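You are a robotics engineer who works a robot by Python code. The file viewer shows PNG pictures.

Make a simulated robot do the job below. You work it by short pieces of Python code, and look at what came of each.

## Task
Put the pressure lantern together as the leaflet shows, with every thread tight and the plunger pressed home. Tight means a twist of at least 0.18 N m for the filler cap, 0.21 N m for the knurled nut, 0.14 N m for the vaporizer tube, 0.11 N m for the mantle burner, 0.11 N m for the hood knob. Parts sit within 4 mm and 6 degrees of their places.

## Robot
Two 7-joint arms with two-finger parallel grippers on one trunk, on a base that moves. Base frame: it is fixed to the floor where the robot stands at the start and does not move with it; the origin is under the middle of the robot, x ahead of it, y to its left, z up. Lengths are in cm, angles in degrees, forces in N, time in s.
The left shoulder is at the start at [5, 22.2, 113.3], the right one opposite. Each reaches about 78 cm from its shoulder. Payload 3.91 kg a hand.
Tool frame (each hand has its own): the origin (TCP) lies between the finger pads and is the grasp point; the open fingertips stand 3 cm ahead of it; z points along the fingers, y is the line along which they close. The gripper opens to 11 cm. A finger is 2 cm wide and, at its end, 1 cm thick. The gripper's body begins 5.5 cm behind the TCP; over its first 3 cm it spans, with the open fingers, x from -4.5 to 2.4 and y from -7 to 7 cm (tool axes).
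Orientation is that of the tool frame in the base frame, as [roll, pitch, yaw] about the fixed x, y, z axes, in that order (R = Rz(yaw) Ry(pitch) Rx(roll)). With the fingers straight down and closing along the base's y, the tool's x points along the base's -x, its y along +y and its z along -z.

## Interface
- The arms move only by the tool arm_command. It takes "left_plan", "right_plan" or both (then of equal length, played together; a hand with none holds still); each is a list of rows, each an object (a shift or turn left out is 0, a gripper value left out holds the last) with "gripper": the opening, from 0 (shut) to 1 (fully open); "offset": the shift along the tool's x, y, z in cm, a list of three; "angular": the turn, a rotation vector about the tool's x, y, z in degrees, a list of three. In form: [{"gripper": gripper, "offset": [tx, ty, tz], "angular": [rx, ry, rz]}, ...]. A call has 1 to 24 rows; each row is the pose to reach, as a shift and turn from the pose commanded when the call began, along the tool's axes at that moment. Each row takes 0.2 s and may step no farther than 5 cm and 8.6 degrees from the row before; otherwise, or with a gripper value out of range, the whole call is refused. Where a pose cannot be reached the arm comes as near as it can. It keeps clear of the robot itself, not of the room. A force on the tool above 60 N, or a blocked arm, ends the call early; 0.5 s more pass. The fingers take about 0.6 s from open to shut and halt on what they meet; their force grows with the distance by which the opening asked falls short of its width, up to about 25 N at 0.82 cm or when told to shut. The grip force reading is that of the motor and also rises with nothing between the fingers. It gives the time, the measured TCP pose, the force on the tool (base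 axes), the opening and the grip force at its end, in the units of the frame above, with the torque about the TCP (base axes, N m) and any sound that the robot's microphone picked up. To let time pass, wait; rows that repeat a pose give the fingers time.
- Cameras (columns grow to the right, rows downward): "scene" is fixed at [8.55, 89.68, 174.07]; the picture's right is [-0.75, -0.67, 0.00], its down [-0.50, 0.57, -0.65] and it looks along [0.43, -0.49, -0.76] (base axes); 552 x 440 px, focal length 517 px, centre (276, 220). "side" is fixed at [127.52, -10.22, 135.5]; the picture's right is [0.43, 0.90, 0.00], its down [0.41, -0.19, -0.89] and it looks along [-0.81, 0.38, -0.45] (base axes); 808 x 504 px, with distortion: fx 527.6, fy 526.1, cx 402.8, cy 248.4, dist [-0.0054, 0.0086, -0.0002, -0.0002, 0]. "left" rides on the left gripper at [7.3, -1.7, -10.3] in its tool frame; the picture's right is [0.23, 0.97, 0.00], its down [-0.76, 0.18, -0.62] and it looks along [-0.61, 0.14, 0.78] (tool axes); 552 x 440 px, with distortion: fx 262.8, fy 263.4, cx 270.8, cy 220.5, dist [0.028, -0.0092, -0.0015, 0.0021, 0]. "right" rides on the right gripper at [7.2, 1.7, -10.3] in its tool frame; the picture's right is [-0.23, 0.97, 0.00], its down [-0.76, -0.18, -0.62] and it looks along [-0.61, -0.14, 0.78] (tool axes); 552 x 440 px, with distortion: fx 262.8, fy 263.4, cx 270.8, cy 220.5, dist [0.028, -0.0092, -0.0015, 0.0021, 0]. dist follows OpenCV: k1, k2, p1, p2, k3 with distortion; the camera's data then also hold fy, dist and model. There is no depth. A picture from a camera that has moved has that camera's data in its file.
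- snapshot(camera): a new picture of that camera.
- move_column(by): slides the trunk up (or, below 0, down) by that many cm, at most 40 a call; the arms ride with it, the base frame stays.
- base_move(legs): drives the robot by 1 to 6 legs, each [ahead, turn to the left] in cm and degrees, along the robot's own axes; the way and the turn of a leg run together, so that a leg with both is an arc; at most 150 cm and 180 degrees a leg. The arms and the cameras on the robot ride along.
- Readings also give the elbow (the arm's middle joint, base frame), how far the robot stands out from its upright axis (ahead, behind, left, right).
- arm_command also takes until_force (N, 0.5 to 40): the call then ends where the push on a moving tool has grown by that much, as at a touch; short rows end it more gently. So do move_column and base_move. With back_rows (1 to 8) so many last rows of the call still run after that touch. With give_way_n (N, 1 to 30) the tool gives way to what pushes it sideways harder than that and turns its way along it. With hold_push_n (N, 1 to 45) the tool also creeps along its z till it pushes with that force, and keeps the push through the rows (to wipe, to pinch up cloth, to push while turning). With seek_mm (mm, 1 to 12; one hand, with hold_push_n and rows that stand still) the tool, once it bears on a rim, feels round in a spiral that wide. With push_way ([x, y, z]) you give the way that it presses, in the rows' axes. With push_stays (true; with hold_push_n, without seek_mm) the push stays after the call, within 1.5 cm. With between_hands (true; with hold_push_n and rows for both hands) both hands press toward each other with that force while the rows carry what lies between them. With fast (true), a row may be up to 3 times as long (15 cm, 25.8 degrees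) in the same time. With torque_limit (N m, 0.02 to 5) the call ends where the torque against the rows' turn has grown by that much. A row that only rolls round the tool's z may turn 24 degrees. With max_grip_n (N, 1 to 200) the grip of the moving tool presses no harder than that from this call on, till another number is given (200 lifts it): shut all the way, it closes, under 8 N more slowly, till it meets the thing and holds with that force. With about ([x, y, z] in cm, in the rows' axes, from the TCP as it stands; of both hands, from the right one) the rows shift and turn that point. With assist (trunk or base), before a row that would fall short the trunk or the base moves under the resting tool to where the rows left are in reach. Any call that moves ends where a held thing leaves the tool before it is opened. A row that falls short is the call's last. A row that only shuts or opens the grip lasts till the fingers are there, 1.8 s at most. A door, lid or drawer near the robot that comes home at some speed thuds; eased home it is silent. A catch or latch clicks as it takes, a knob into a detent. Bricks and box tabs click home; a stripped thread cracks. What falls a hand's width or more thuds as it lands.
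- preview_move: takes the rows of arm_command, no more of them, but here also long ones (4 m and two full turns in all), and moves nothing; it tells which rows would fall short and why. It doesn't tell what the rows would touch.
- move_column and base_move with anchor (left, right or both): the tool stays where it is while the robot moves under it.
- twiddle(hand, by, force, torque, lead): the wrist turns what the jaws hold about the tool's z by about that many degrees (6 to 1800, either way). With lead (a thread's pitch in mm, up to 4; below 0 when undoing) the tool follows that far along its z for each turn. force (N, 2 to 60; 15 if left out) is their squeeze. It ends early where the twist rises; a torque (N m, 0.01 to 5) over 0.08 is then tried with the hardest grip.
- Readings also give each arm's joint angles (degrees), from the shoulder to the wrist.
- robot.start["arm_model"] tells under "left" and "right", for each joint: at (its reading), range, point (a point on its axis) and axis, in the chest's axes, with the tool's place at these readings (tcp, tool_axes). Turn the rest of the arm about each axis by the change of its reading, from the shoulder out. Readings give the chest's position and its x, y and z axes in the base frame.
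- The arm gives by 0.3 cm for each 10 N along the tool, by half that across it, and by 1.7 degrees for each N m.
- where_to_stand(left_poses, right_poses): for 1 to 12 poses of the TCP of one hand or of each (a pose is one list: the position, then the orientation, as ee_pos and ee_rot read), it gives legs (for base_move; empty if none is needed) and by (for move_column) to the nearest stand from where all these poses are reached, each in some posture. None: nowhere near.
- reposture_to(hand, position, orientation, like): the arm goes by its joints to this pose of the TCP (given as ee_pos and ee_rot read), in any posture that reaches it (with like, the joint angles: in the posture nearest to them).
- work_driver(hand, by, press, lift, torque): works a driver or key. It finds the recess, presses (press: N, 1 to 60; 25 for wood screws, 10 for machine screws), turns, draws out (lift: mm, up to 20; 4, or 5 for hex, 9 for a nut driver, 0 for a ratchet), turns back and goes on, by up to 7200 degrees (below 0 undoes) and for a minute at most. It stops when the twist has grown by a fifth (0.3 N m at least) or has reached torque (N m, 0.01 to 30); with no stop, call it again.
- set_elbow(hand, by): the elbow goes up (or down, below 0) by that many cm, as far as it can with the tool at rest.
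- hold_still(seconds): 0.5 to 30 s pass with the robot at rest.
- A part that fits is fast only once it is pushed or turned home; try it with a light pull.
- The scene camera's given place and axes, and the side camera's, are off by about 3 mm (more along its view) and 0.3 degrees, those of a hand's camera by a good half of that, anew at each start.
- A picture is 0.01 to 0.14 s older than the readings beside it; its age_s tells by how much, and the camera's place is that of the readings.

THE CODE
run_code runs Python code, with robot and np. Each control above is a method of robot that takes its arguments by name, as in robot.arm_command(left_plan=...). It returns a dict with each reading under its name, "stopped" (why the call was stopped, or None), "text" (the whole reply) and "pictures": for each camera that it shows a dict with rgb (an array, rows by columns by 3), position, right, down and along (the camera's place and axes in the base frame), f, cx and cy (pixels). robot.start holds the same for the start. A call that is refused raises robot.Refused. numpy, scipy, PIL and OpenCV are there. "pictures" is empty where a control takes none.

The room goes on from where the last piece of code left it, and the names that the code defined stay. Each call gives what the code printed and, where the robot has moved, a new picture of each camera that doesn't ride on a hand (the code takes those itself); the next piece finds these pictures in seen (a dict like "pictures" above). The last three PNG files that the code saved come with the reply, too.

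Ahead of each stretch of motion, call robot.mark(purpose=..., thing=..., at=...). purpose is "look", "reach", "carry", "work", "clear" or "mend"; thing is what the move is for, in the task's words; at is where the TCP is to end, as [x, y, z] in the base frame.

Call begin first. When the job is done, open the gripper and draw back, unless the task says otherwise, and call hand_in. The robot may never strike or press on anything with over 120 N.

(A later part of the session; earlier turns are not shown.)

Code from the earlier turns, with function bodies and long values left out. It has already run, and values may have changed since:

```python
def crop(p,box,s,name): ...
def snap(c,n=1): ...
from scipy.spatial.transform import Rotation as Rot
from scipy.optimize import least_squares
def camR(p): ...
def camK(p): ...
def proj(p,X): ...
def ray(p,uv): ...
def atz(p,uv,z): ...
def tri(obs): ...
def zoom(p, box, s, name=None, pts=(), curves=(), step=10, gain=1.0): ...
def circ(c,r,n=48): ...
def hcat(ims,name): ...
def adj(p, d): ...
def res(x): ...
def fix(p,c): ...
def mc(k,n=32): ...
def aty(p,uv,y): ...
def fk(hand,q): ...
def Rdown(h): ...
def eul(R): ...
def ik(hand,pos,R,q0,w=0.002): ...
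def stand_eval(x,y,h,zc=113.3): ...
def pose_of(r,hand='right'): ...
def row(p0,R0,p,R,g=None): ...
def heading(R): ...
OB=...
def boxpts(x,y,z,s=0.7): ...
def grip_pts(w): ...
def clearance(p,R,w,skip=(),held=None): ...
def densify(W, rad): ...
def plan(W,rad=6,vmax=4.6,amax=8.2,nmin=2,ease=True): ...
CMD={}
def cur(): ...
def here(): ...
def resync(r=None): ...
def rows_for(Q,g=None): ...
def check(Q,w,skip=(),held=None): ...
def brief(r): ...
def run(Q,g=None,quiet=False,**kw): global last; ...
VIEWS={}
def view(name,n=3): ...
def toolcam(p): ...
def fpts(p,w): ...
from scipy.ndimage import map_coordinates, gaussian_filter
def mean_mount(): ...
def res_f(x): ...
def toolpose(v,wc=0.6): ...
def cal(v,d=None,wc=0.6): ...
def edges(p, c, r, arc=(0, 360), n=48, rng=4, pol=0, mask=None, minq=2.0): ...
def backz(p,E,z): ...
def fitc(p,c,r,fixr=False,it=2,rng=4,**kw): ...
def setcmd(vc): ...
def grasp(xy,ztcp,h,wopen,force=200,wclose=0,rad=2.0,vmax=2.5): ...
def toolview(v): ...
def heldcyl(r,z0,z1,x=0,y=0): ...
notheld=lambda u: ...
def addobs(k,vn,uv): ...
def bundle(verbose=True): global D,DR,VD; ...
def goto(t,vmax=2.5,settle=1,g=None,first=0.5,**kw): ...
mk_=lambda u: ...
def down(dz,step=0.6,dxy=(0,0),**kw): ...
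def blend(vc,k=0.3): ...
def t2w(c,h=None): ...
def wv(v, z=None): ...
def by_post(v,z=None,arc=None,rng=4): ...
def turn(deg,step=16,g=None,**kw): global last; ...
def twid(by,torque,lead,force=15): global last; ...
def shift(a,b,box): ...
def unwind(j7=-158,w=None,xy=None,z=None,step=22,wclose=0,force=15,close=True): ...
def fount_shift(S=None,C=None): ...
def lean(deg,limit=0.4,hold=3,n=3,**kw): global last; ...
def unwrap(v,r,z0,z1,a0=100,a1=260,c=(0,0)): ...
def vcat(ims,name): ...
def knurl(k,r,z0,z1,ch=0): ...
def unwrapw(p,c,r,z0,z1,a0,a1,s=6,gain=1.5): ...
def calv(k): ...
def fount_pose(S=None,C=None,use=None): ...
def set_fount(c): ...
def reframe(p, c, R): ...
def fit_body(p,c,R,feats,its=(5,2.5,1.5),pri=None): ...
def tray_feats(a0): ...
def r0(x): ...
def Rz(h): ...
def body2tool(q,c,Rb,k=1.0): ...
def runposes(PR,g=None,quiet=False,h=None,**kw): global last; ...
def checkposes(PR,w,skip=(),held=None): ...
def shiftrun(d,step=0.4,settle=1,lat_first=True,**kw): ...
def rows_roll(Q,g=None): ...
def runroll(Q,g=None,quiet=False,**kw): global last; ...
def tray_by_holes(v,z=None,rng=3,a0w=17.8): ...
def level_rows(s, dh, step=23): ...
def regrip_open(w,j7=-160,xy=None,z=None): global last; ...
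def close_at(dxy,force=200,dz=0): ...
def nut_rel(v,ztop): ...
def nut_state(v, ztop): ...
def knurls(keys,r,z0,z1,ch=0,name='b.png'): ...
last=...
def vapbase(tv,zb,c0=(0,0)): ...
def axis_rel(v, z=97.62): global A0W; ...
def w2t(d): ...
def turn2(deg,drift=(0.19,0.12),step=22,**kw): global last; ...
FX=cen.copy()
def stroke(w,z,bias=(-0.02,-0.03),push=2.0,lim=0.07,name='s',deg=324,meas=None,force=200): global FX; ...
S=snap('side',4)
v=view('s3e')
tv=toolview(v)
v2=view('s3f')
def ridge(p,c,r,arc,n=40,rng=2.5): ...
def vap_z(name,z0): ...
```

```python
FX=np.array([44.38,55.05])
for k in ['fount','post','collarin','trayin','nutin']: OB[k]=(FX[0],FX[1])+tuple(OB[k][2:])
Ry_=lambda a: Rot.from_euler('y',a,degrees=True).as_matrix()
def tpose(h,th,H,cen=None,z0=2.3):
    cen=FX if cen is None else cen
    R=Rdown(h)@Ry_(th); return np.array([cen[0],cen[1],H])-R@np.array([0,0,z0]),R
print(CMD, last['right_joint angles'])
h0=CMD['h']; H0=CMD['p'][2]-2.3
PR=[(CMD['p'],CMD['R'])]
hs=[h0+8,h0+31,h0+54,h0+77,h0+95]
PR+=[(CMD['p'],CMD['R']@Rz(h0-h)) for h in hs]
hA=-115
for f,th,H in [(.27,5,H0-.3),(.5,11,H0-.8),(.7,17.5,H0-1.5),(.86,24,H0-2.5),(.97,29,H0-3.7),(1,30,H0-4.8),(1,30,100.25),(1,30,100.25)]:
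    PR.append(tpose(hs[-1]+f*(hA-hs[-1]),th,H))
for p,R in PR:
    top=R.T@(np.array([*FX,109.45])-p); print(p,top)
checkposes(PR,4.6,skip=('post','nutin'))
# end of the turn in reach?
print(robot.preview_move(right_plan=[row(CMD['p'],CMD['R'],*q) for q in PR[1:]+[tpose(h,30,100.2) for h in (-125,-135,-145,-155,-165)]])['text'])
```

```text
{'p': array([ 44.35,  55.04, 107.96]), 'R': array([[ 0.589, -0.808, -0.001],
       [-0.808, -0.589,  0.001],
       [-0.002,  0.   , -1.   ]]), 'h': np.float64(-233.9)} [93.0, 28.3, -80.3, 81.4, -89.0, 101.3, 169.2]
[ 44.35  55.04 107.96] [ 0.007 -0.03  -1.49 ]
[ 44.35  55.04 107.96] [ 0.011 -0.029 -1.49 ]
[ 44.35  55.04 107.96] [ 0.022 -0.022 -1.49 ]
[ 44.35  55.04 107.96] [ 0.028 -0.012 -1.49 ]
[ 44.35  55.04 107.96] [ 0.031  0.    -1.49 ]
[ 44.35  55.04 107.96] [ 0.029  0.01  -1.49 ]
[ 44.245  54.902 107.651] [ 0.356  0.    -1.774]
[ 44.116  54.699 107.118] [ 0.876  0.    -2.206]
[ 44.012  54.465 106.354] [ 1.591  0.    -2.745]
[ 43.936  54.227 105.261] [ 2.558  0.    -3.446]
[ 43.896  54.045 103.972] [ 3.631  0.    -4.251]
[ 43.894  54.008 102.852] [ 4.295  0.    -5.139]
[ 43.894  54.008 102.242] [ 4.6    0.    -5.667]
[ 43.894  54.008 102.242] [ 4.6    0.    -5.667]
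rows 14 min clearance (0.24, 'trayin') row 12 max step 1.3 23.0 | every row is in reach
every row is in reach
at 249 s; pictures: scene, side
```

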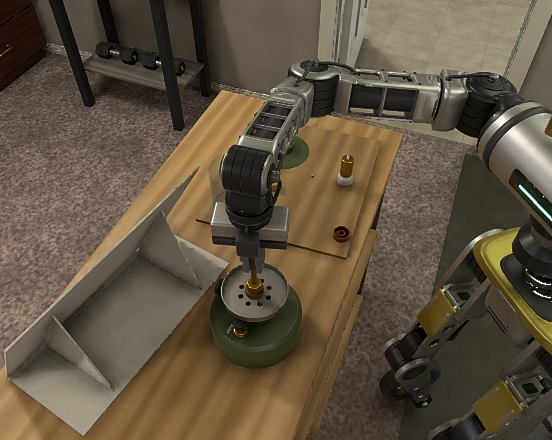

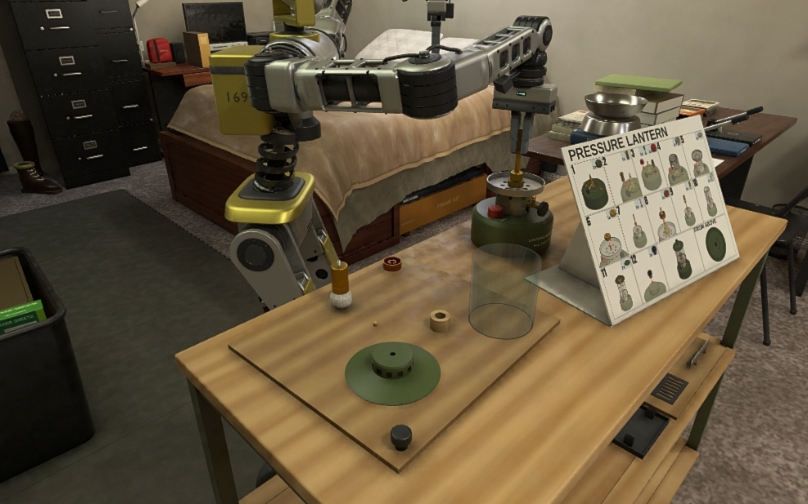

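```python
robot.mark(purpose='reach',thing='vaporizer tube',at=[float(x) for x in PR[-1][0]])
r=runposes(PR,g=4.4,h=hA)
v=view('f1'); c=cal(v); print(c['tp'],CMD['p'],c['tR'].round(3),CMD['R'].round(3))
S=snap('side',4); Sa=fix(S,'S')
hcat([zoom(c,(190,80,360,300),3.5,gain=1.5,curves=[circ([*FX,100.6],1.15,30),circ([*FX,98.9],1.6,30),circ([*FX,109.45],.46,20)]),zoom(Sa,(480,130,550,205),9)],'a.png')
```

```text
t 252.3 pos [43.9, 53.99, 102.02] rot [179.7, -30.1, 65.1] F [0.8, 0.0, 1.0] T [-0.01, 0.0, 0.01] w 4.44 gf 0.0 
   q [85.4, 41.3, -86.3, 112.5, -121.0, 81.0, 69.5] elbow [58.04, 22.73, 117.71] chest [9.01, 16.73, 119.37] stopped None
   > right joints allow a turn about the tool's z of: [140.0, -250.0]
[ 44.029  53.916 102.047] [ 43.894  54.008 102.242] [[ 0.364  0.906  0.215]
 [ 0.786 -0.423  0.451]
 [ 0.499  0.005 -0.866]] [[ 0.366  0.906  0.211]
 [ 0.785 -0.423  0.453]
 [ 0.5    0.    -0.866]]
at 252 s; pictures: scene, side, a.png
```

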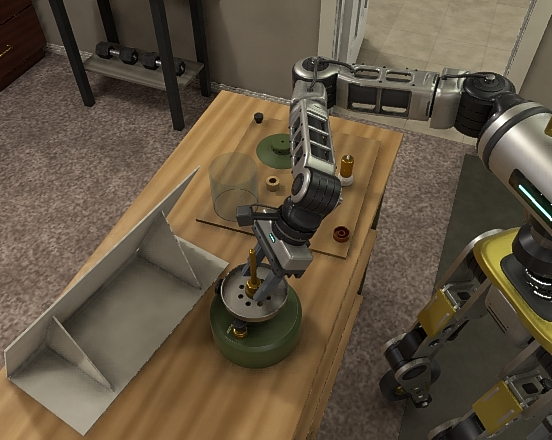

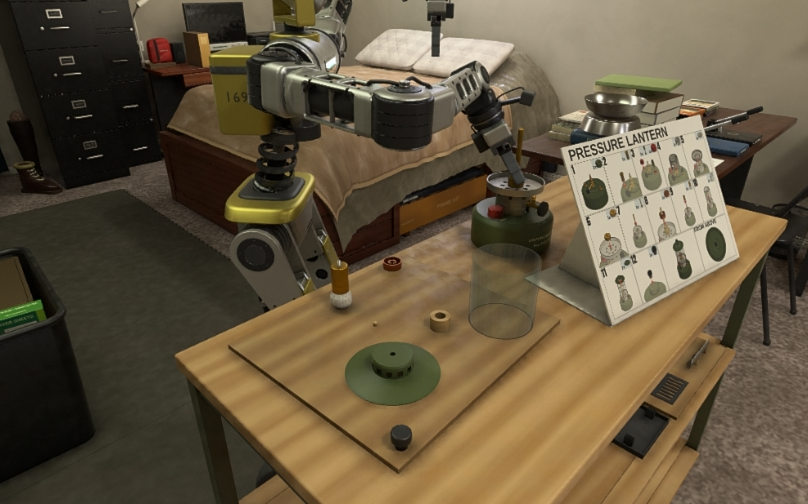

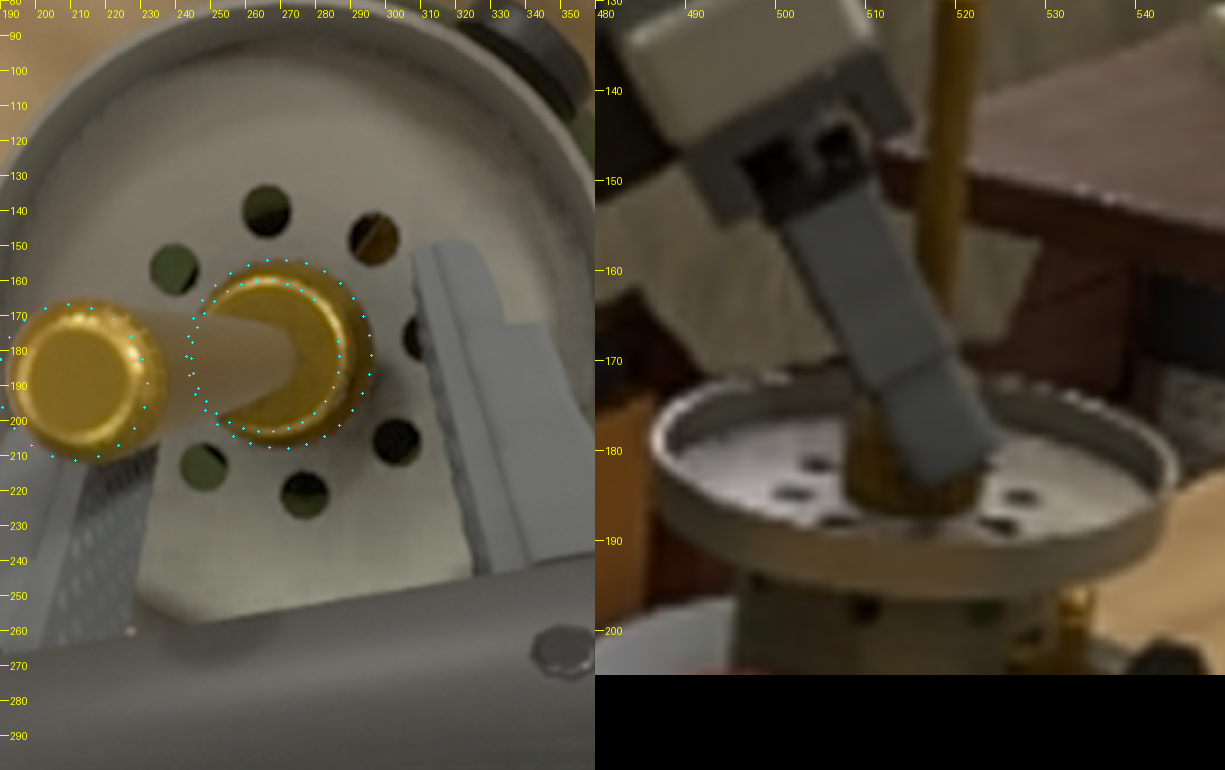

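```python
E,val=ridge(c,[FX[0]+.03,FX[1],100.62],1.15,(hA+130,hA+330),rng=4)
B=backz(c,E,100.62); s=least_squares(lambda x:np.hypot(B[:,0]-x[0],B[:,1]-x[1])-x[2],[*FX,1.15],loss='soft_l1',f_scale=.02); print(s.x,len(E),np.median(abs(s.fun)))
E2,val=ridge(c,[*s.x[:2],109.45],0.36,(0,350),rng=5)
B2=backz(c,E2,109.45); s2=least_squares(lambda x:np.hypot(B2[:,0]-x[0],B2[:,1]-x[1])-x[2],[*FX,.36],loss='soft_l1',f_scale=.02); print(s2.x)
cen=s.x[:2]
pt,Rt=tpose(hA,30,100.28,cen); print('shift',pt-c['tp'], 'in tool',c['tR'].T@(pt-c['tp']))
zoom(c,(180,130,320,240),6,'a.png',pts=list(E)+list(E2),gain=1.3)
```

```text
[44.451 55.048  1.109] 22 0.007214822554247102
[44.426 55.046  0.345]
shift [-0.064  0.089  0.225] in tool [ 0.159 -0.095 -0.168]
at 252 s; pictures: a.png
```

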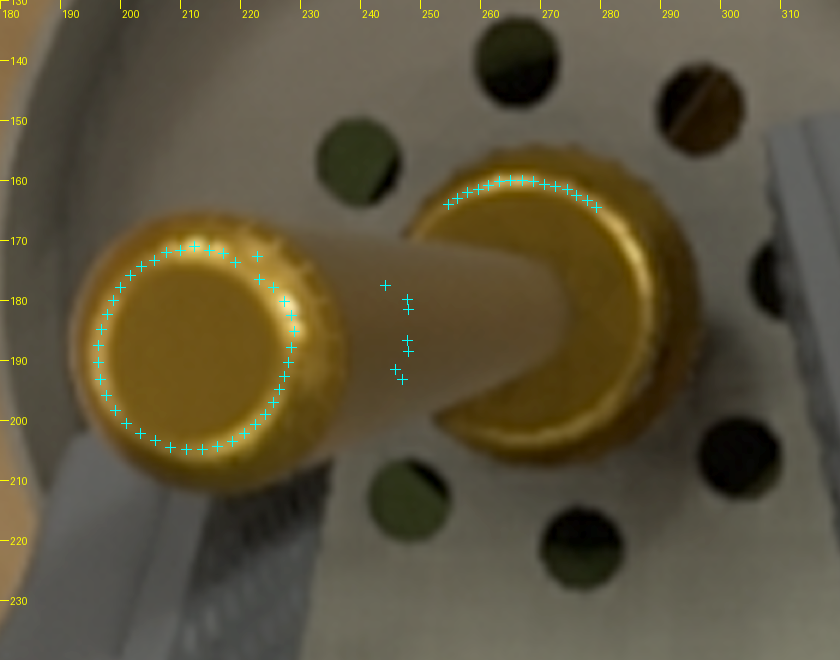

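```python
cen=np.array([44.43,55.047])
CMD['p']=c['tp'].copy()
pt,Rt=tpose(hA,30,100.28,cen)
r=runposes([(pt,Rt),(pt,Rt)],g=[3.8,0],h=hA,max_grip_n=200)
v=view('f2'); c=cal(v); print(c['tp'])
robot.mark(purpose='work',thing='vaporizer tube',at=[float(x) for x in tpose(hA-15,30,100.28,cen)[0]])
S=snap('side',4); Sa=fix(S,'S')
hcat([zoom(c,(190,110,340,270),4,gain=1.5),zoom(Sa,(480,130,550,205),9)],'a.png')
```

```text
t 253.2 pos [43.95, 54.0, 102.17] rot [179.7, -29.9, 65.3] F [-0.2, -1.5, 1.2] T [0.0, 0.0, -0.02] w 2.44 gf 24.6 
   q [85.6, 41.0, -86.2, 112.3, -120.7, 81.2, 69.5] elbow [58.02, 23.25, 117.61] chest [9.02, 16.73, 119.36] stopped None
   > right joints allow a turn about the tool's z of: [140.0, -250.0]
[ 43.946  53.996 102.185]
at 253 s; pictures: scene, side, a.png
```

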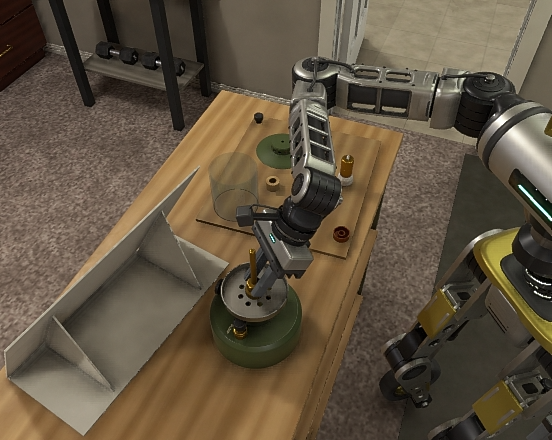

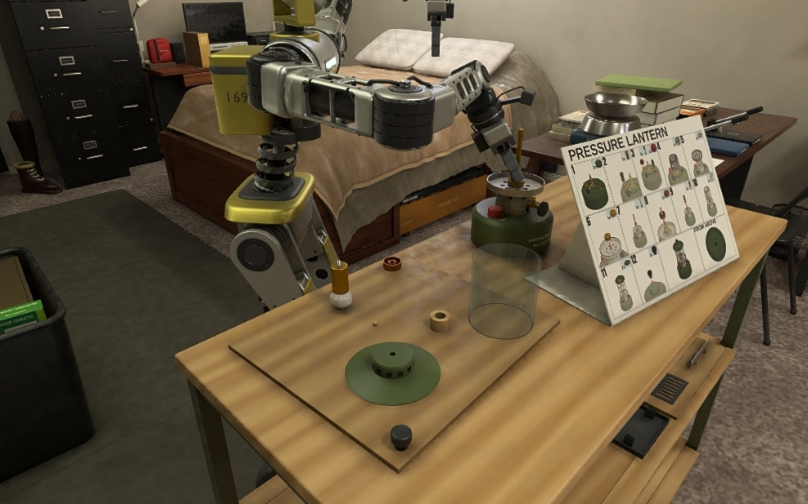

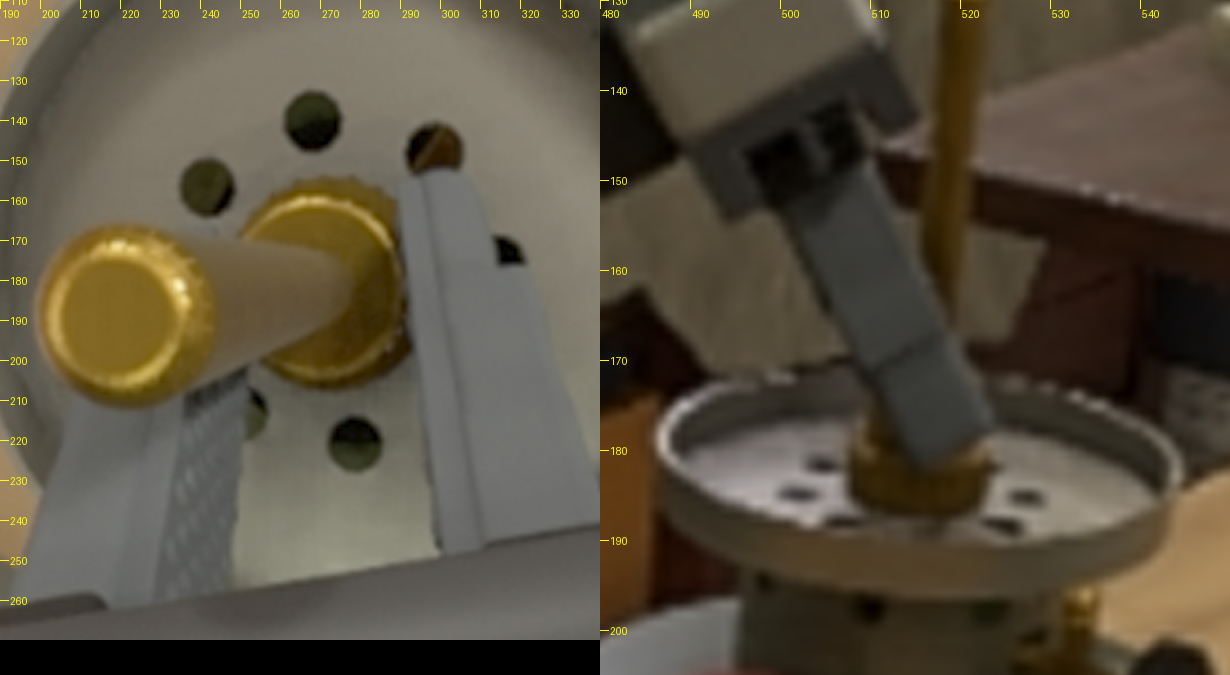

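```python
def swing(deg,n,hold=0,**kw):
    global last
    p0,R0=CMD['p'].copy(),CMD['R'].copy(); cc=np.array([*cen,p0[2]])
    PR=[(cc+Rz(-deg*(i+1)/n)@(p0-cc),Rz(-deg*(i+1)/n)@R0) for i in range(n)]; PR+=[PR[-1]]*hold
    r=runposes(PR,**kw)
    F=np.array(r['right_wrist_force']); T=np.array(r['right_ft_torque']); rr=(np.array(r['right_ee_pos'])-cc)/100
    print('   twist about the axis %.3f'%(T[2]+np.cross(rr,F)[2]),'heading',CMD['h']); return r
r=swing(48,16,torque_limit=0.17)
v=view('f3'); c=cal(v); print(c['tp'])
hcat([zoom(cal(VIEWS['f2']),(190,110,340,270),4,gain=1.5),zoom(c,(190,110,340,270),4,gain=1.5)],'a.png')
```

```text
t 257.3 pos [43.27, 54.9, 102.24] rot [179.6, -29.7, 17.4] F [-0.5, 1.9, -4.7] T [0.05, 0.09, -0.02] w 2.44 gf 25.5 
   q [87.4, 24.1, -89.0, 97.5, -119.1, 103.9, 114.5] elbow [53.3, 30.23, 118.36] chest [9.02, 16.86, 119.9] stopped None
   > right joints allow a turn about the tool's z of: [60.0, -290.0]
   twist about the axis -0.043 heading -163.0
[ 43.247  54.86  102.111]
at 257 s; pictures: scene, side, a.png
```

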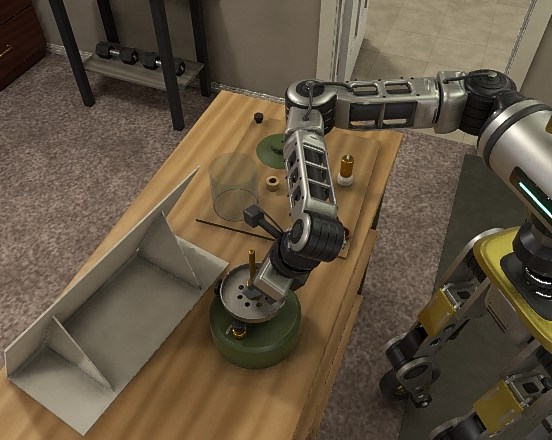

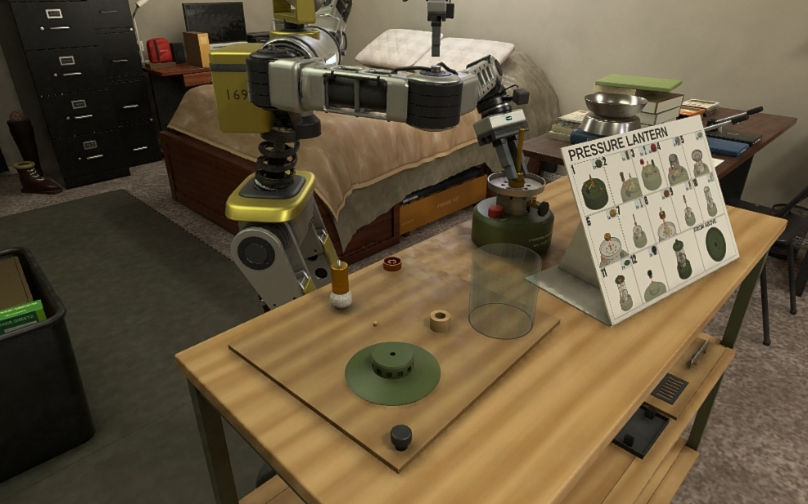

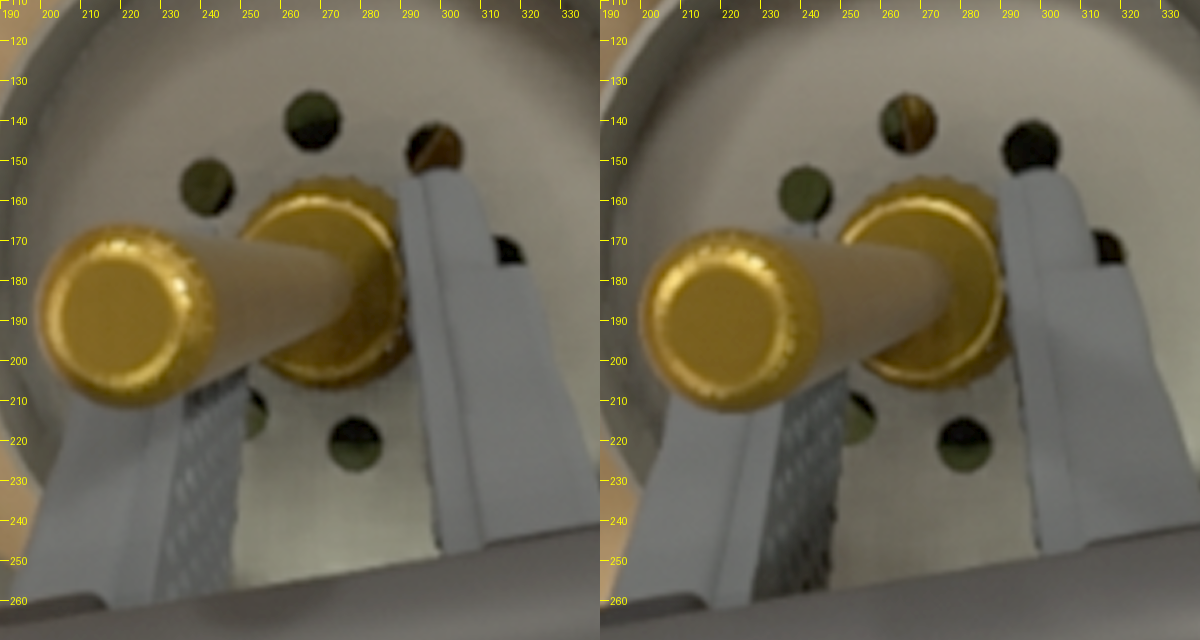

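```python
p0,R0=CMD['p'].copy(),CMD['R'].copy(); cc=np.array([*cen,p0[2]])
PR=[(cc+Rz(-a)@(p0-cc),Rz(-a)@R0) for a in np.arange(4,97,4)]
checkposes(PR,2.44,skip=('post','nutin','trayin'))
PR=[(cc+Rz(-a)@(p0-cc),Rz(-a)@R0) for a in -np.arange(8,190,8)]
checkposes(PR,3.4,skip=('post','nutin','trayin'))
S=snap('side',6); Sa=fix(S,'S')
zoom(Sa,(498,160,535,195),22,'a.png',gain=1.6,curves=[circ([*cen,98.9],1.55,40),circ([*cen,99.15],1.22,40)],step=5)
```

```text
rows 24 min clearance (1.72, 'collarin') row 0 max step 0.08 4.0 | every row is in reach
rows 23 min clearance (1.72, 'collarin') row 0 max step 0.16 8.0 | right hand would fall short: row 23 (row 23: joint 3, 7 at its end (1 is at the shoulder); short by 0.0 cm and 75.0 degrees; another posture of the arm reaches the last pose; with assist the robot looks for a place from which the rows are in reach)
at 257 s; pictures: scene, side, a.png
```

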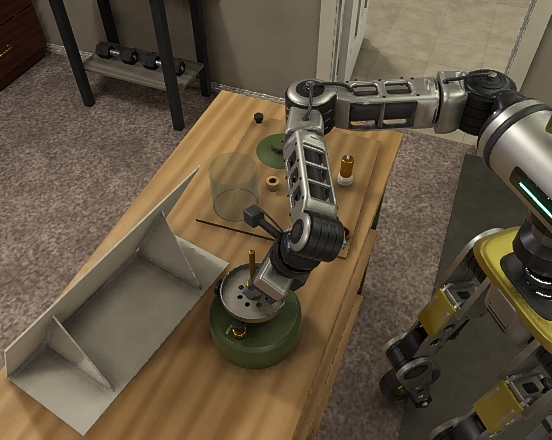

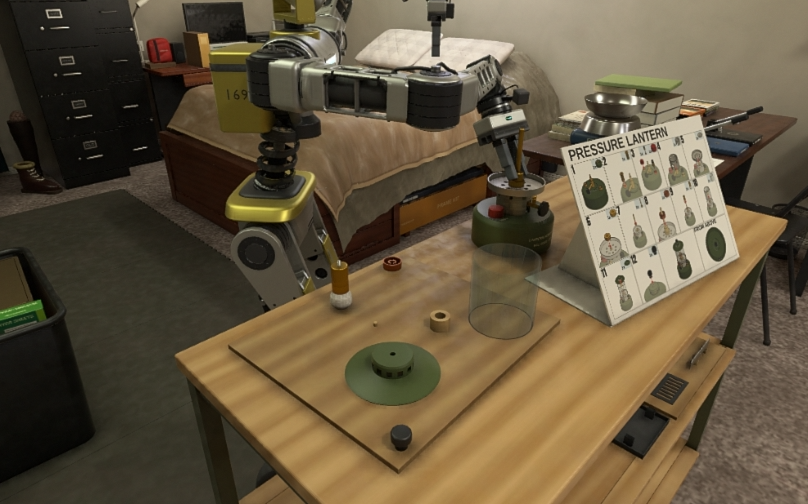

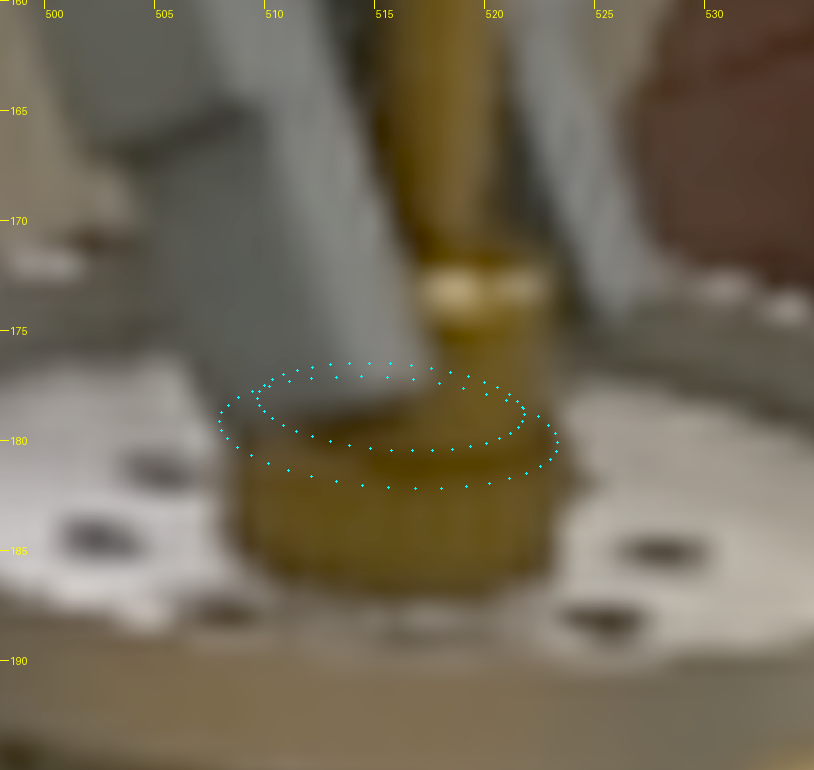

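```python
dn=[float(x) for x in CMD['R'].T@np.array([0,0,-1.])]
try:
    r=swing(55,11,torque_limit=0.17,hold_push_n=2,push_way=dn)
except robot.Refused as e:
    print('refused',e)
v=view('f4'); c=cal(v); print(c['tp'])
hcat([zoom(cal(VIEWS['f3']),(190,110,340,270),4,gain=1.5),zoom(c,(190,110,340,270),4,gain=1.5)],'a.png')
```

```text
t 259.9 pos [43.5, 55.88, 102.19] rot [-179.9, -30.3, -37.8] F [2.5, 2.0, 1.8] T [-0.06, 0.02, 0.06] w 2.44 gf 25.1 
   q [88.5, 9.6, -90.2, 65.7, -104.7, 116.4, 152.7] elbow [47.47, 35.46, 119.17] chest [8.85, 16.75, 119.9] stopped None
   > right joints allow a turn about the tool's z of: [10.0, -320.0]
   twist about the axis 0.021 heading -217.79999999999998
[ 43.378  55.904 102.187]
at 260 s; pictures: scene, side, a.png
```

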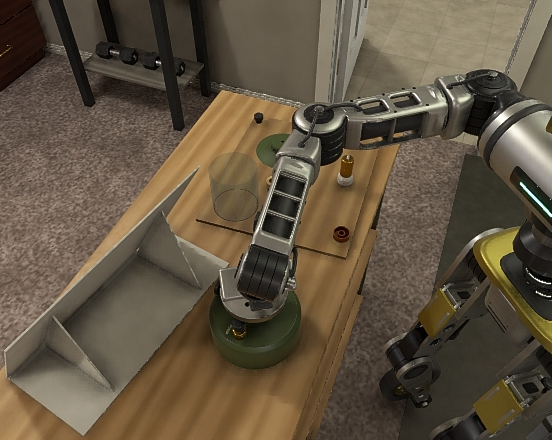

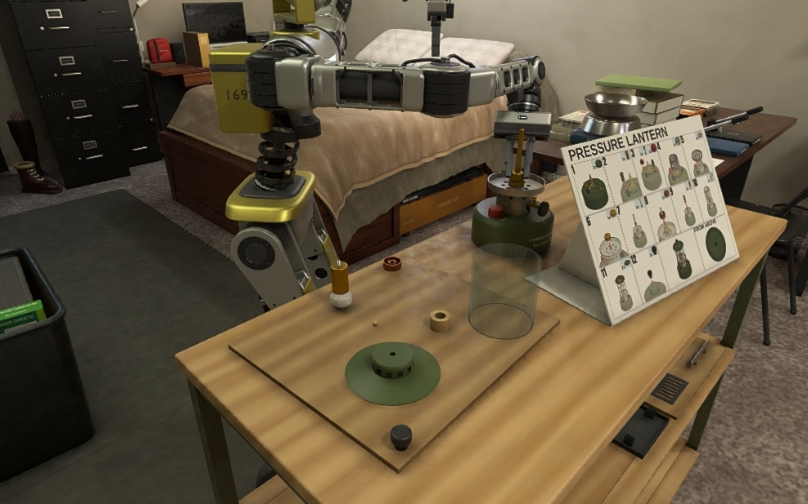

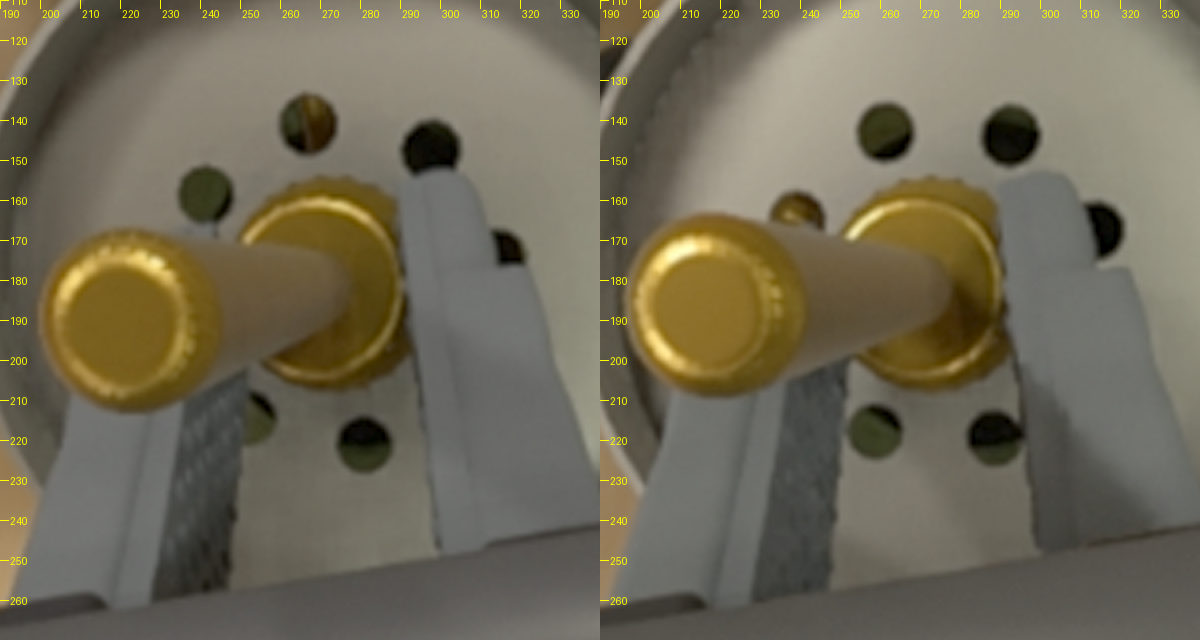

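```python
S=snap('side',8); Sa=fix(S,'S')
zoom(Sa,(498,160,535,195),22,'a.png',gain=1.6,step=5)
for z in (97.65,98.9,99.0,99.1,99.2,100.5,100.6):
    print(z,proj(Sa,np.array([cen[0]+1.22*np.cos(np.radians(-38)),cen[1]+1.22*np.sin(np.radians(-38)),z])),proj(Sa,np.array([cen[0]+1.6*np.cos(np.radians(-38)),cen[1]+1.6*np.sin(np.radians(-38)),z])))
print(S['rgb'][168:192,514:519].astype(float).mean(1).round())
print([k for k in VIEWS])
```

```text
97.65 [514.855 187.391] [514.793 188.028]
98.9 [515.458 181.605] [515.397 182.227]
99.0 [515.506 181.14 ] [515.446 181.761]
99.1 [515.554 180.674] [515.494 181.293]
99.2 [515.603 180.207] [515.543 180.826]
100.5 [516.238 174.109] [516.18  174.712]
100.6 [516.287 173.637] [516.229 174.239]
[[ 66.  49.  21.]
 [ 65.  47.  19.]
 [ 66.  48.  19.]
 [ 63.  43.  14.]
 [ 81.  59.  23.]
 [114.  90.  47.]
 [ 91.  68.  23.]
 [ 64.  43.   1.]
 [ 62.  43.   4.]
 [ 62.  43.   6.]
 [ 61.  43.   6.]
 [ 58.  40.   6.]
 [ 54.  37.   6.]
 [ 43.  26.   0.]
 [ 49.  32.   3.]
 [ 55.  39.   7.]
 [ 56.  41.   7.]
 [ 54.  39.   7.]
 [ 49.  35.   8.]
 [ 47.  34.  14.]
 [ 66.  56.  41.]
 [ 66.  55.  40.]
 [ 80.  67.  48.]
 [ 82.  67.  44.]]
['s0', 's1', 'h_strainer', 'g_strainer', 'h_fuel', 'h_fuel2', 'i_fuel', 'r_fuel', 'h_plunger', 'g_plunger', 'h_pump', 'h_pump2', 'i_pump', 'h_cap', 'p_cap', 'g_cap', 'h_cap2', 'h_cap3', 'i_cap', 't_cap1', 't_cap2', 't_cap3', 't_cap4', 't_cap5', 'h_collar', 'g_collar', 'h_collar2', 'i_collar', 'h_tray', 'g_tray', 'l_tray', 'h_tray2', 'h_tray3', 'i_tray', 'h_nut', 'p_nut', 'g_nut', 'h_nut2', 'h_nut3', 't_nut1', 'p_nut2', 't_nut2', 'p_nut3', 't_nut3', 'p_nut4', 't_nut4', 'p_nut5', 't_nut5', 'k_nut0', 'k_nut1', 'k_nut2', 'r_nut', 'h_vap', 'p_vap', 'p_vap2', 'g_vap', 'o_vap', 't_vap', 't_vap1', 't_vap2', 's1e', 's2', 's3', 's3e',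 's3f', 'f1', 'f2', 'f3', 'f4']
at 260 s; pictures: a.png
```

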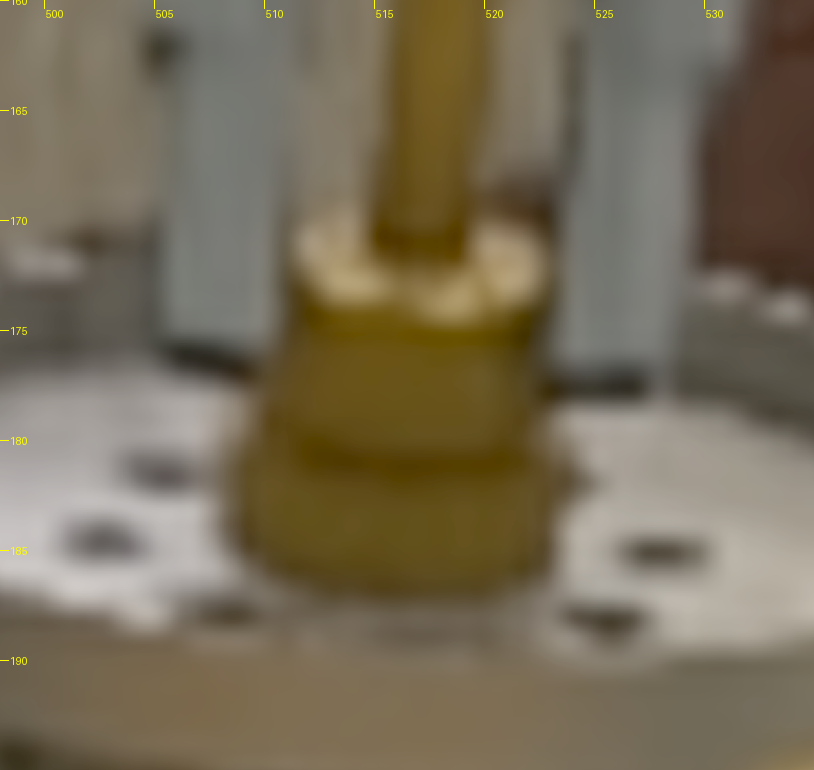

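```python
def axis_top(c,zt=109.35):
    x=np.array([*cen,0.35])
    for it in range(3):
        E2,val=ridge(c,[x[0],x[1],zt],0.35,(0,350),rng=9 if it==0 else 4)
        B2=backz(c,E2,zt); x=least_squares(lambda x:np.hypot(B2[:,0]-x[0],B2[:,1]-x[1])-x[2],x,loss='soft_l1',f_scale=.02).x
    h=heading(c['tR'])
    E,val=ridge(c,[x[0],x[1],zt-8.85],1.12,(h-25,h+190),rng=3); B=backz(c,E,zt-8.85)
    s=least_squares(lambda y:np.hypot(B[:,0]-y[0],B[:,1]-y[1])-y[2],[x[0],x[1],1.12],loss='soft_l1',f_scale=.02)
    print('top',x,'foot',s.x,len(E),np.median(abs(s.fun))); return x[:2],s.x[:2]
for nm in ['f1','f2','f3','f4']: axis_top(cal(VIEWS[nm]))
cen=np.array([44.4,55.1])
h0=CMD['h']; hB=-55
PR=[(CMD['p'],CMD['R'])]+[tpose(h,30,100.2,cen) for h in np.linspace(h0,hB,21)[1:]]; PR.append(PR[-1])
checkposes(PR,3.8,skip=('post','nutin','trayin','collarin'))
robot.mark(purpose='reach',thing='vaporizer tube',at=[float(x) for x in PR[-1][0]])
r=runposes(PR,g=3.8,h=hB)
v=view('f5'); c=cal(v); print(c['tp'],CMD['p']); a,b=axis_top(c)
zoom(c,(180,110,340,270),5,'a.png',gain=1.4,curves=[circ([*b,100.5],1.12,30),circ([*a,109.35],.35,20)])
```

```text
top [44.396 55.063  0.352] foot [44.413 55.041  1.145] 40 0.00502155227242862
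top [44.394 55.084  0.355] foot [44.407 55.044  1.16 ] 33 0.008570849389651691
top [44.338 55.229  0.347] foot [44.315 55.231  1.155] 35 0.009490070093647995
top [44.336 55.242  0.346] foot [44.298 55.239  1.152] 36 0.008088559698219089
rows 22 min clearance (3.0, 'plungerin') row 6 max step 0.23 8.1 | every row is in reach
t 265.6 pos [45.04, 54.13, 101.71] rot [-179.8, -30.2, 124.7] F [-0.2, -0.1, 0.5] T [0.02, 0.01, -0.04] w 3.87 gf 0.1 
   q [97.7, 48.8, -103.1, 100.0, -78.2, 52.7, -15.8] elbow [59.41, 18.94, 121.99] chest [8.99, 16.71, 119.8] stopped None
   > right joints allow a turn about the tool's z of: [210.0, -150.0]
[ 45.092  54.098 101.728] [ 45.06   54.158 102.192]
top [44.38  55.218  0.347] foot [44.378 55.213  1.123] 40 0.010900977466915651
at 266 s; pictures: scene, side, a.png
```

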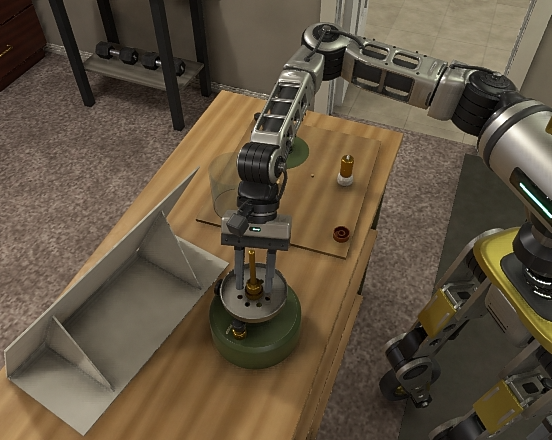

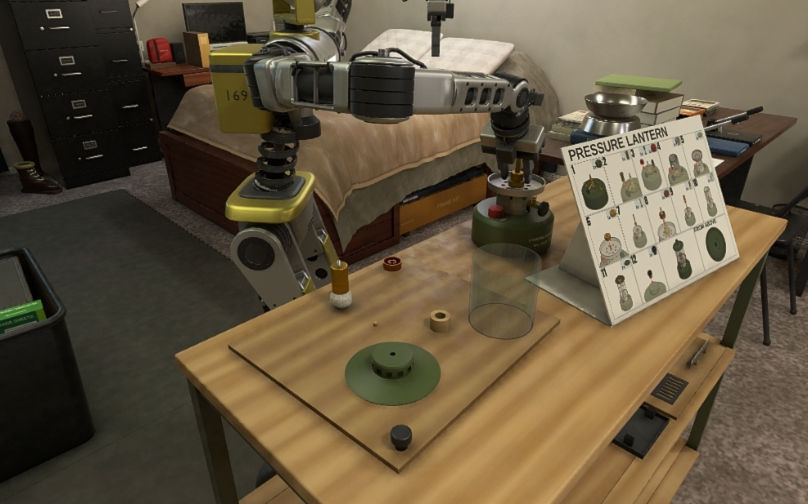

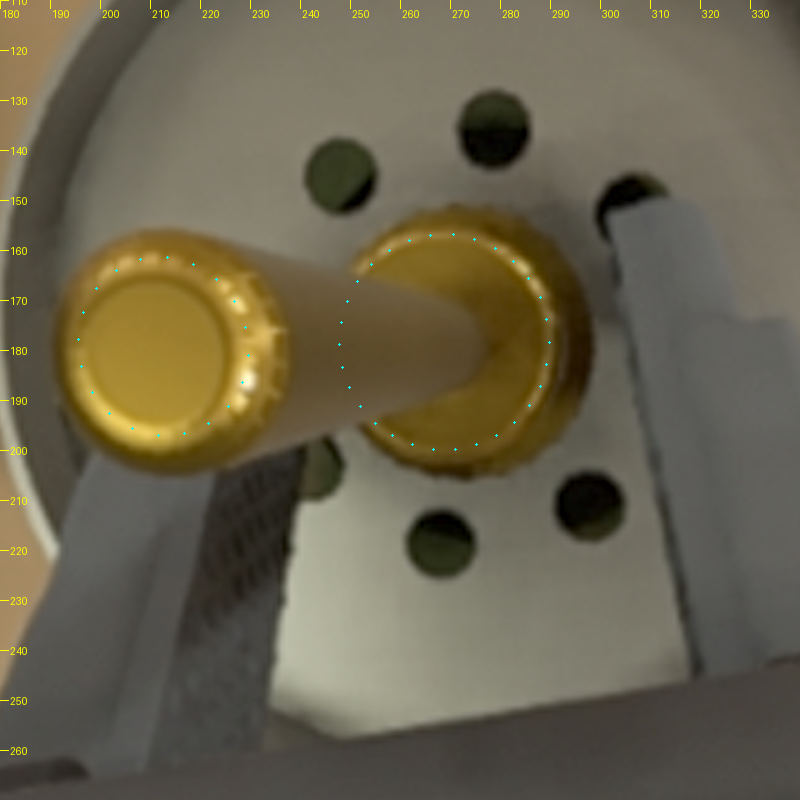

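```python
cen=np.array([44.38,55.215])
CMD['p']=c['tp'].copy()
pt,Rt=tpose(hB,30,100.2,cen)
r=runposes([(pt,Rt),(pt,Rt),(pt,Rt)],g=[3.8,3.4,0],h=hB,max_grip_n=200)
print(r['right_gripper_width'])
if abs(r['right_gripper_width']-2.44)<0.15:
    robot.mark(purpose='work',thing='vaporizer tube',at=[float(x) for x in tpose(hB-100,30,100.2,cen)[0]])
    def swing(deg,n,hold=0,dz=0,**kw):
        global last
        p0,R0=CMD['p'].copy(),CMD['R'].copy(); cc=np.array([*cen,p0[2]]); hs=CMD['h']
        PR=[(cc+Rz(-deg*(i+1)/n)@(p0-cc)+[0,0,dz*(i+1)/n],Rz(-deg*(i+1)/n)@R0) for i in range(n)]; PR+=[PR[-1]]*hold
        r=runposes(PR,h=hs-deg/2,**kw)
        F=np.array(r['right_wrist_force']); T=np.array(r['right_ft_torque']); rr=(np.array(r['right_ee_pos'])-cc)/100
        print('   twist about the axis %.3f'%(T[2]+np.cross(rr,F)[2]),'heading',CMD['h']); return r
    r=swing(150,24,dz=-0.4,torque_limit=0.15,hold_push_n=2.5,push_way=dn)
v=view('f6'); c=cal(v); print(c['tp']); axis_top(c)
hcat([zoom(cal(VIEWS['f5']),(190,110,340,270),4,gain=1.5),zoom(c,(190,110,340,270),4,gain=1.5)],'a.png')
```

```text
t 266.6 pos [45.03, 54.21, 102.21] rot [-179.9, -30.2, 124.5] F [-0.3, -1.1, -0.2] T [-0.03, -0.01, 0.0] w 2.42 gf 25.5 
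   q [98.1, 48.5, -102.7, 99.7, -77.8, 53.3, -15.8] elbow [59.43, 19.44, 122.52] chest [8.98, 16.7, 119.8] stopped None
   > right joints allow a turn about the tool's z of: [210.0, -150.0]
2.42
t 268.7 pos [44.24, 54.19, 102.3] rot [-179.9, -30.5, 85.8] F [0.0, -0.3, 0.7] T [0.05, -0.01, -0.08] w 2.42 gf 24.9 
   q [102.4, 45.3, -107.4, 111.7, -108.0, 57.1, 49.4] elbow [58.77, 20.39, 124.1] chest [8.98, 16.7, 119.79] stopped stopped in row 7 (right hand): the torque grew by the amount asked; the commanded pose is now the measured one
   > right joints allow a turn about the tool's z of: [130.0, -230.0]
   > stopped in row 7 (right hand): the torque grew by the amount asked; the commanded pose is now the measured one
   twist about the axis -0.080 heading -94.2
[ 44.272  54.138 102.259]
top [44.326 55.266  0.353] foot [44.327 55.223  1.171] 30 0.005791751102732667
at 269 s; pictures: scene, side, a.png
```

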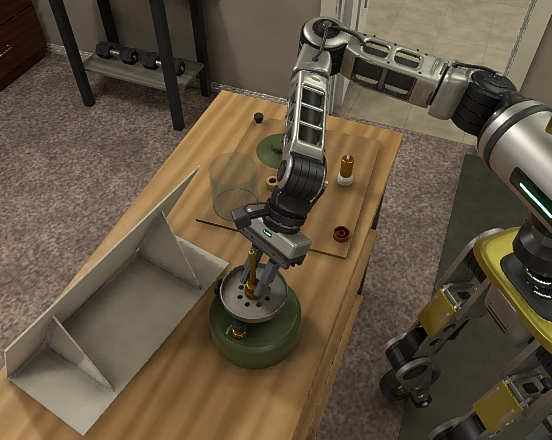

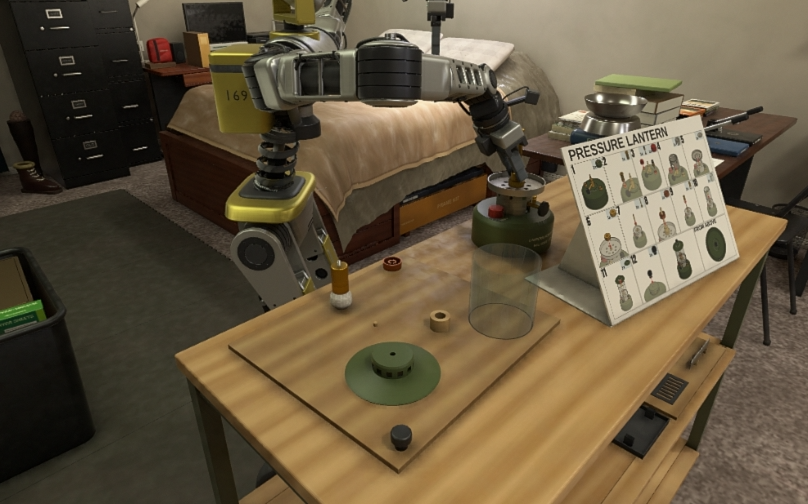

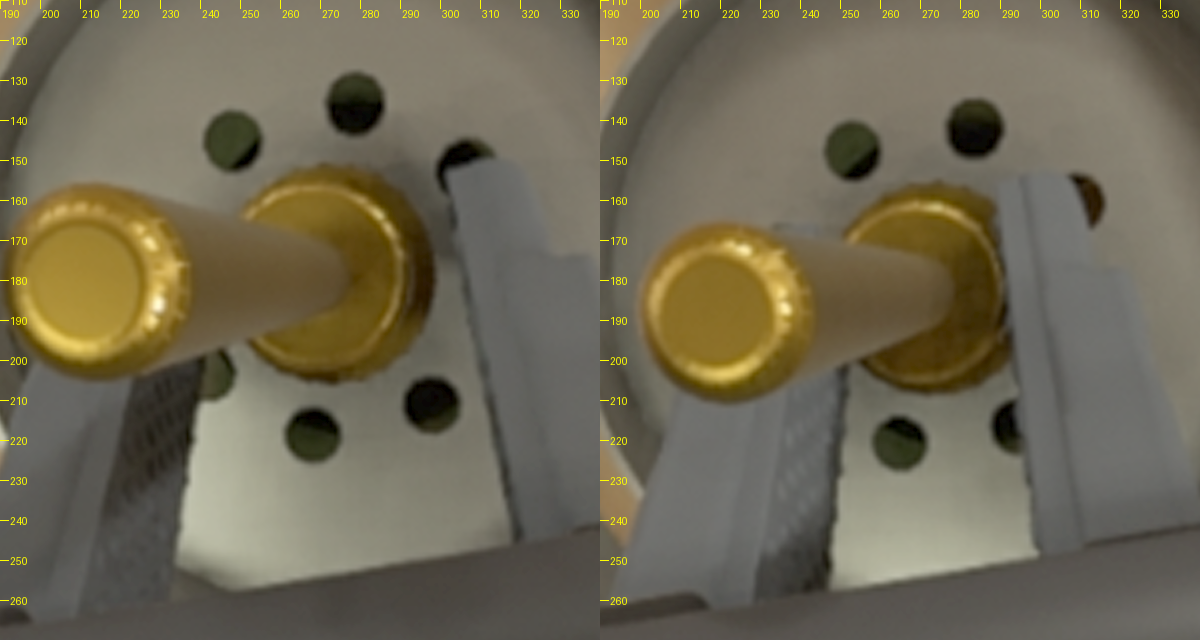

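```python
cen=np.array([44.33,55.22])
r=swing(4,3,hold=2,torque_limit=0.6,hold_push_n=3,push_way=dn)
v=view('f7'); c=cal(v); print(c['tp']); axis_top(c)
```

```text
t 270.0 pos [44.29, 54.19, 102.27] rot [-180.0, -30.7, 82.0] F [1.4, 1.8, 5.1] T [0.07, -0.03, 0.15] w 2.43 gf 24.6 
   q [102.3, 44.5, -107.2, 112.1, -110.1, 58.8, 54.7] elbow [58.66, 21.0, 124.03] chest [8.97, 16.7, 119.8] stopped None
   > right joints allow a turn about the tool's z of: [120.0, -230.0]
   twist about the axis 0.164 heading -98.00000000000001
[ 44.232  54.147 102.209]
top [44.359 55.213  0.351] foot [44.364 55.184  1.159] 29 0.0069971940916813136
at 270 s; pictures: scene, side
```

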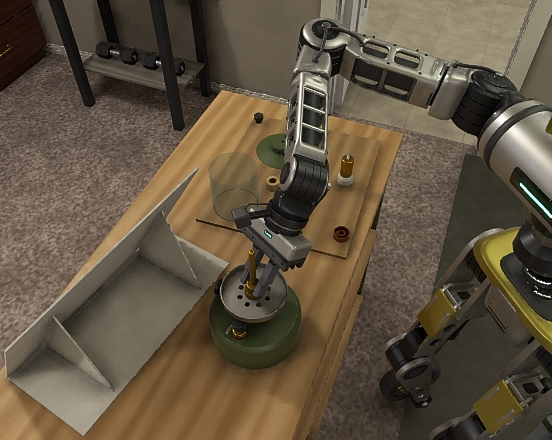

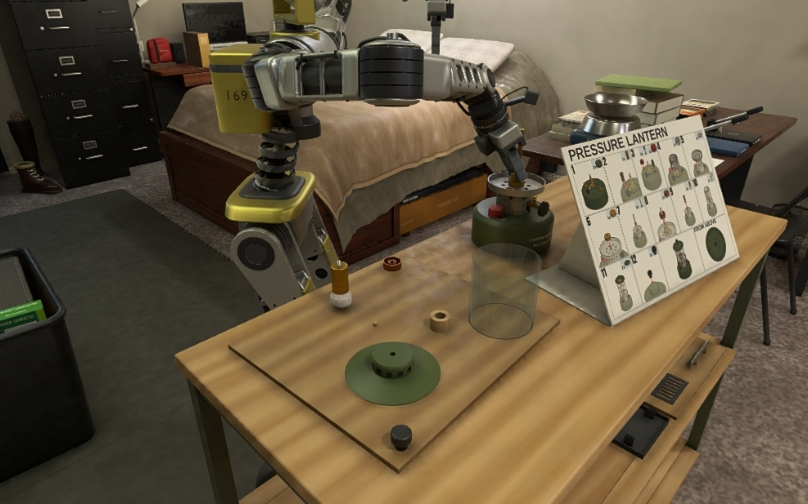

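```python
r=swing(4,3,hold=2,torque_limit=0.6,hold_push_n=3,push_way=dn)
v=view('f8'); c=cal(v); print(c['tp']); axis_top(c)
FX=cen.copy()
for nm in ['f5','f6','f7','f8']:
    try: axis_rel(VIEWS[nm])
    except Exception as e: print(e)
print(fount_pose(use=('valveS','textS','pumptextC','rimC')))
```

```text
t 271.2 pos [44.16, 54.2, 102.18] rot [179.9, -30.8, 78.6] F [1.3, 3.9, 4.3] T [0.07, 0.01, 0.17] w 2.44 gf 24.9 
   q [102.2, 43.6, -107.1, 112.5, -112.0, 60.8, 59.9] elbow [58.62, 21.53, 123.89] chest [8.98, 16.72, 119.8] stopped None
   > right joints allow a turn about the tool's z of: [120.0, -240.0]
   twist about the axis 0.177 heading -101.4
[ 44.135  54.113 102.151]
top [44.348 55.167  0.347] foot [44.335 55.142  1.156] 32 0.008571351730262355
holes 4 tray centre [44.307 55.184] dir 16.0 r 2.610 rel tool [-0.785  1.087]
holes 3 tray centre [44.275 55.243] dir 15.8 r 2.622 rel tool [0.003 1.105]
holes 3 tray centre [44.303 55.196] dir 15.7 r 2.618 rel tool [0.071 1.049]
holes 3 tray centre [44.284 55.152] dir 15.8 r 2.611 rel tool [0.149 1.039]
['valveS', 'textS', 'pumptextC', 'rimC'] shift [-0.492  0.449 -2.947] res [-0.062  0.094 -0.078 -0.137  0.002  0.251 -0.24  -0.283 -0.029]
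(array([44.352, 55.31 ]), np.float64(-2.94746486903799))
at 271 s; pictures: scene, side
```

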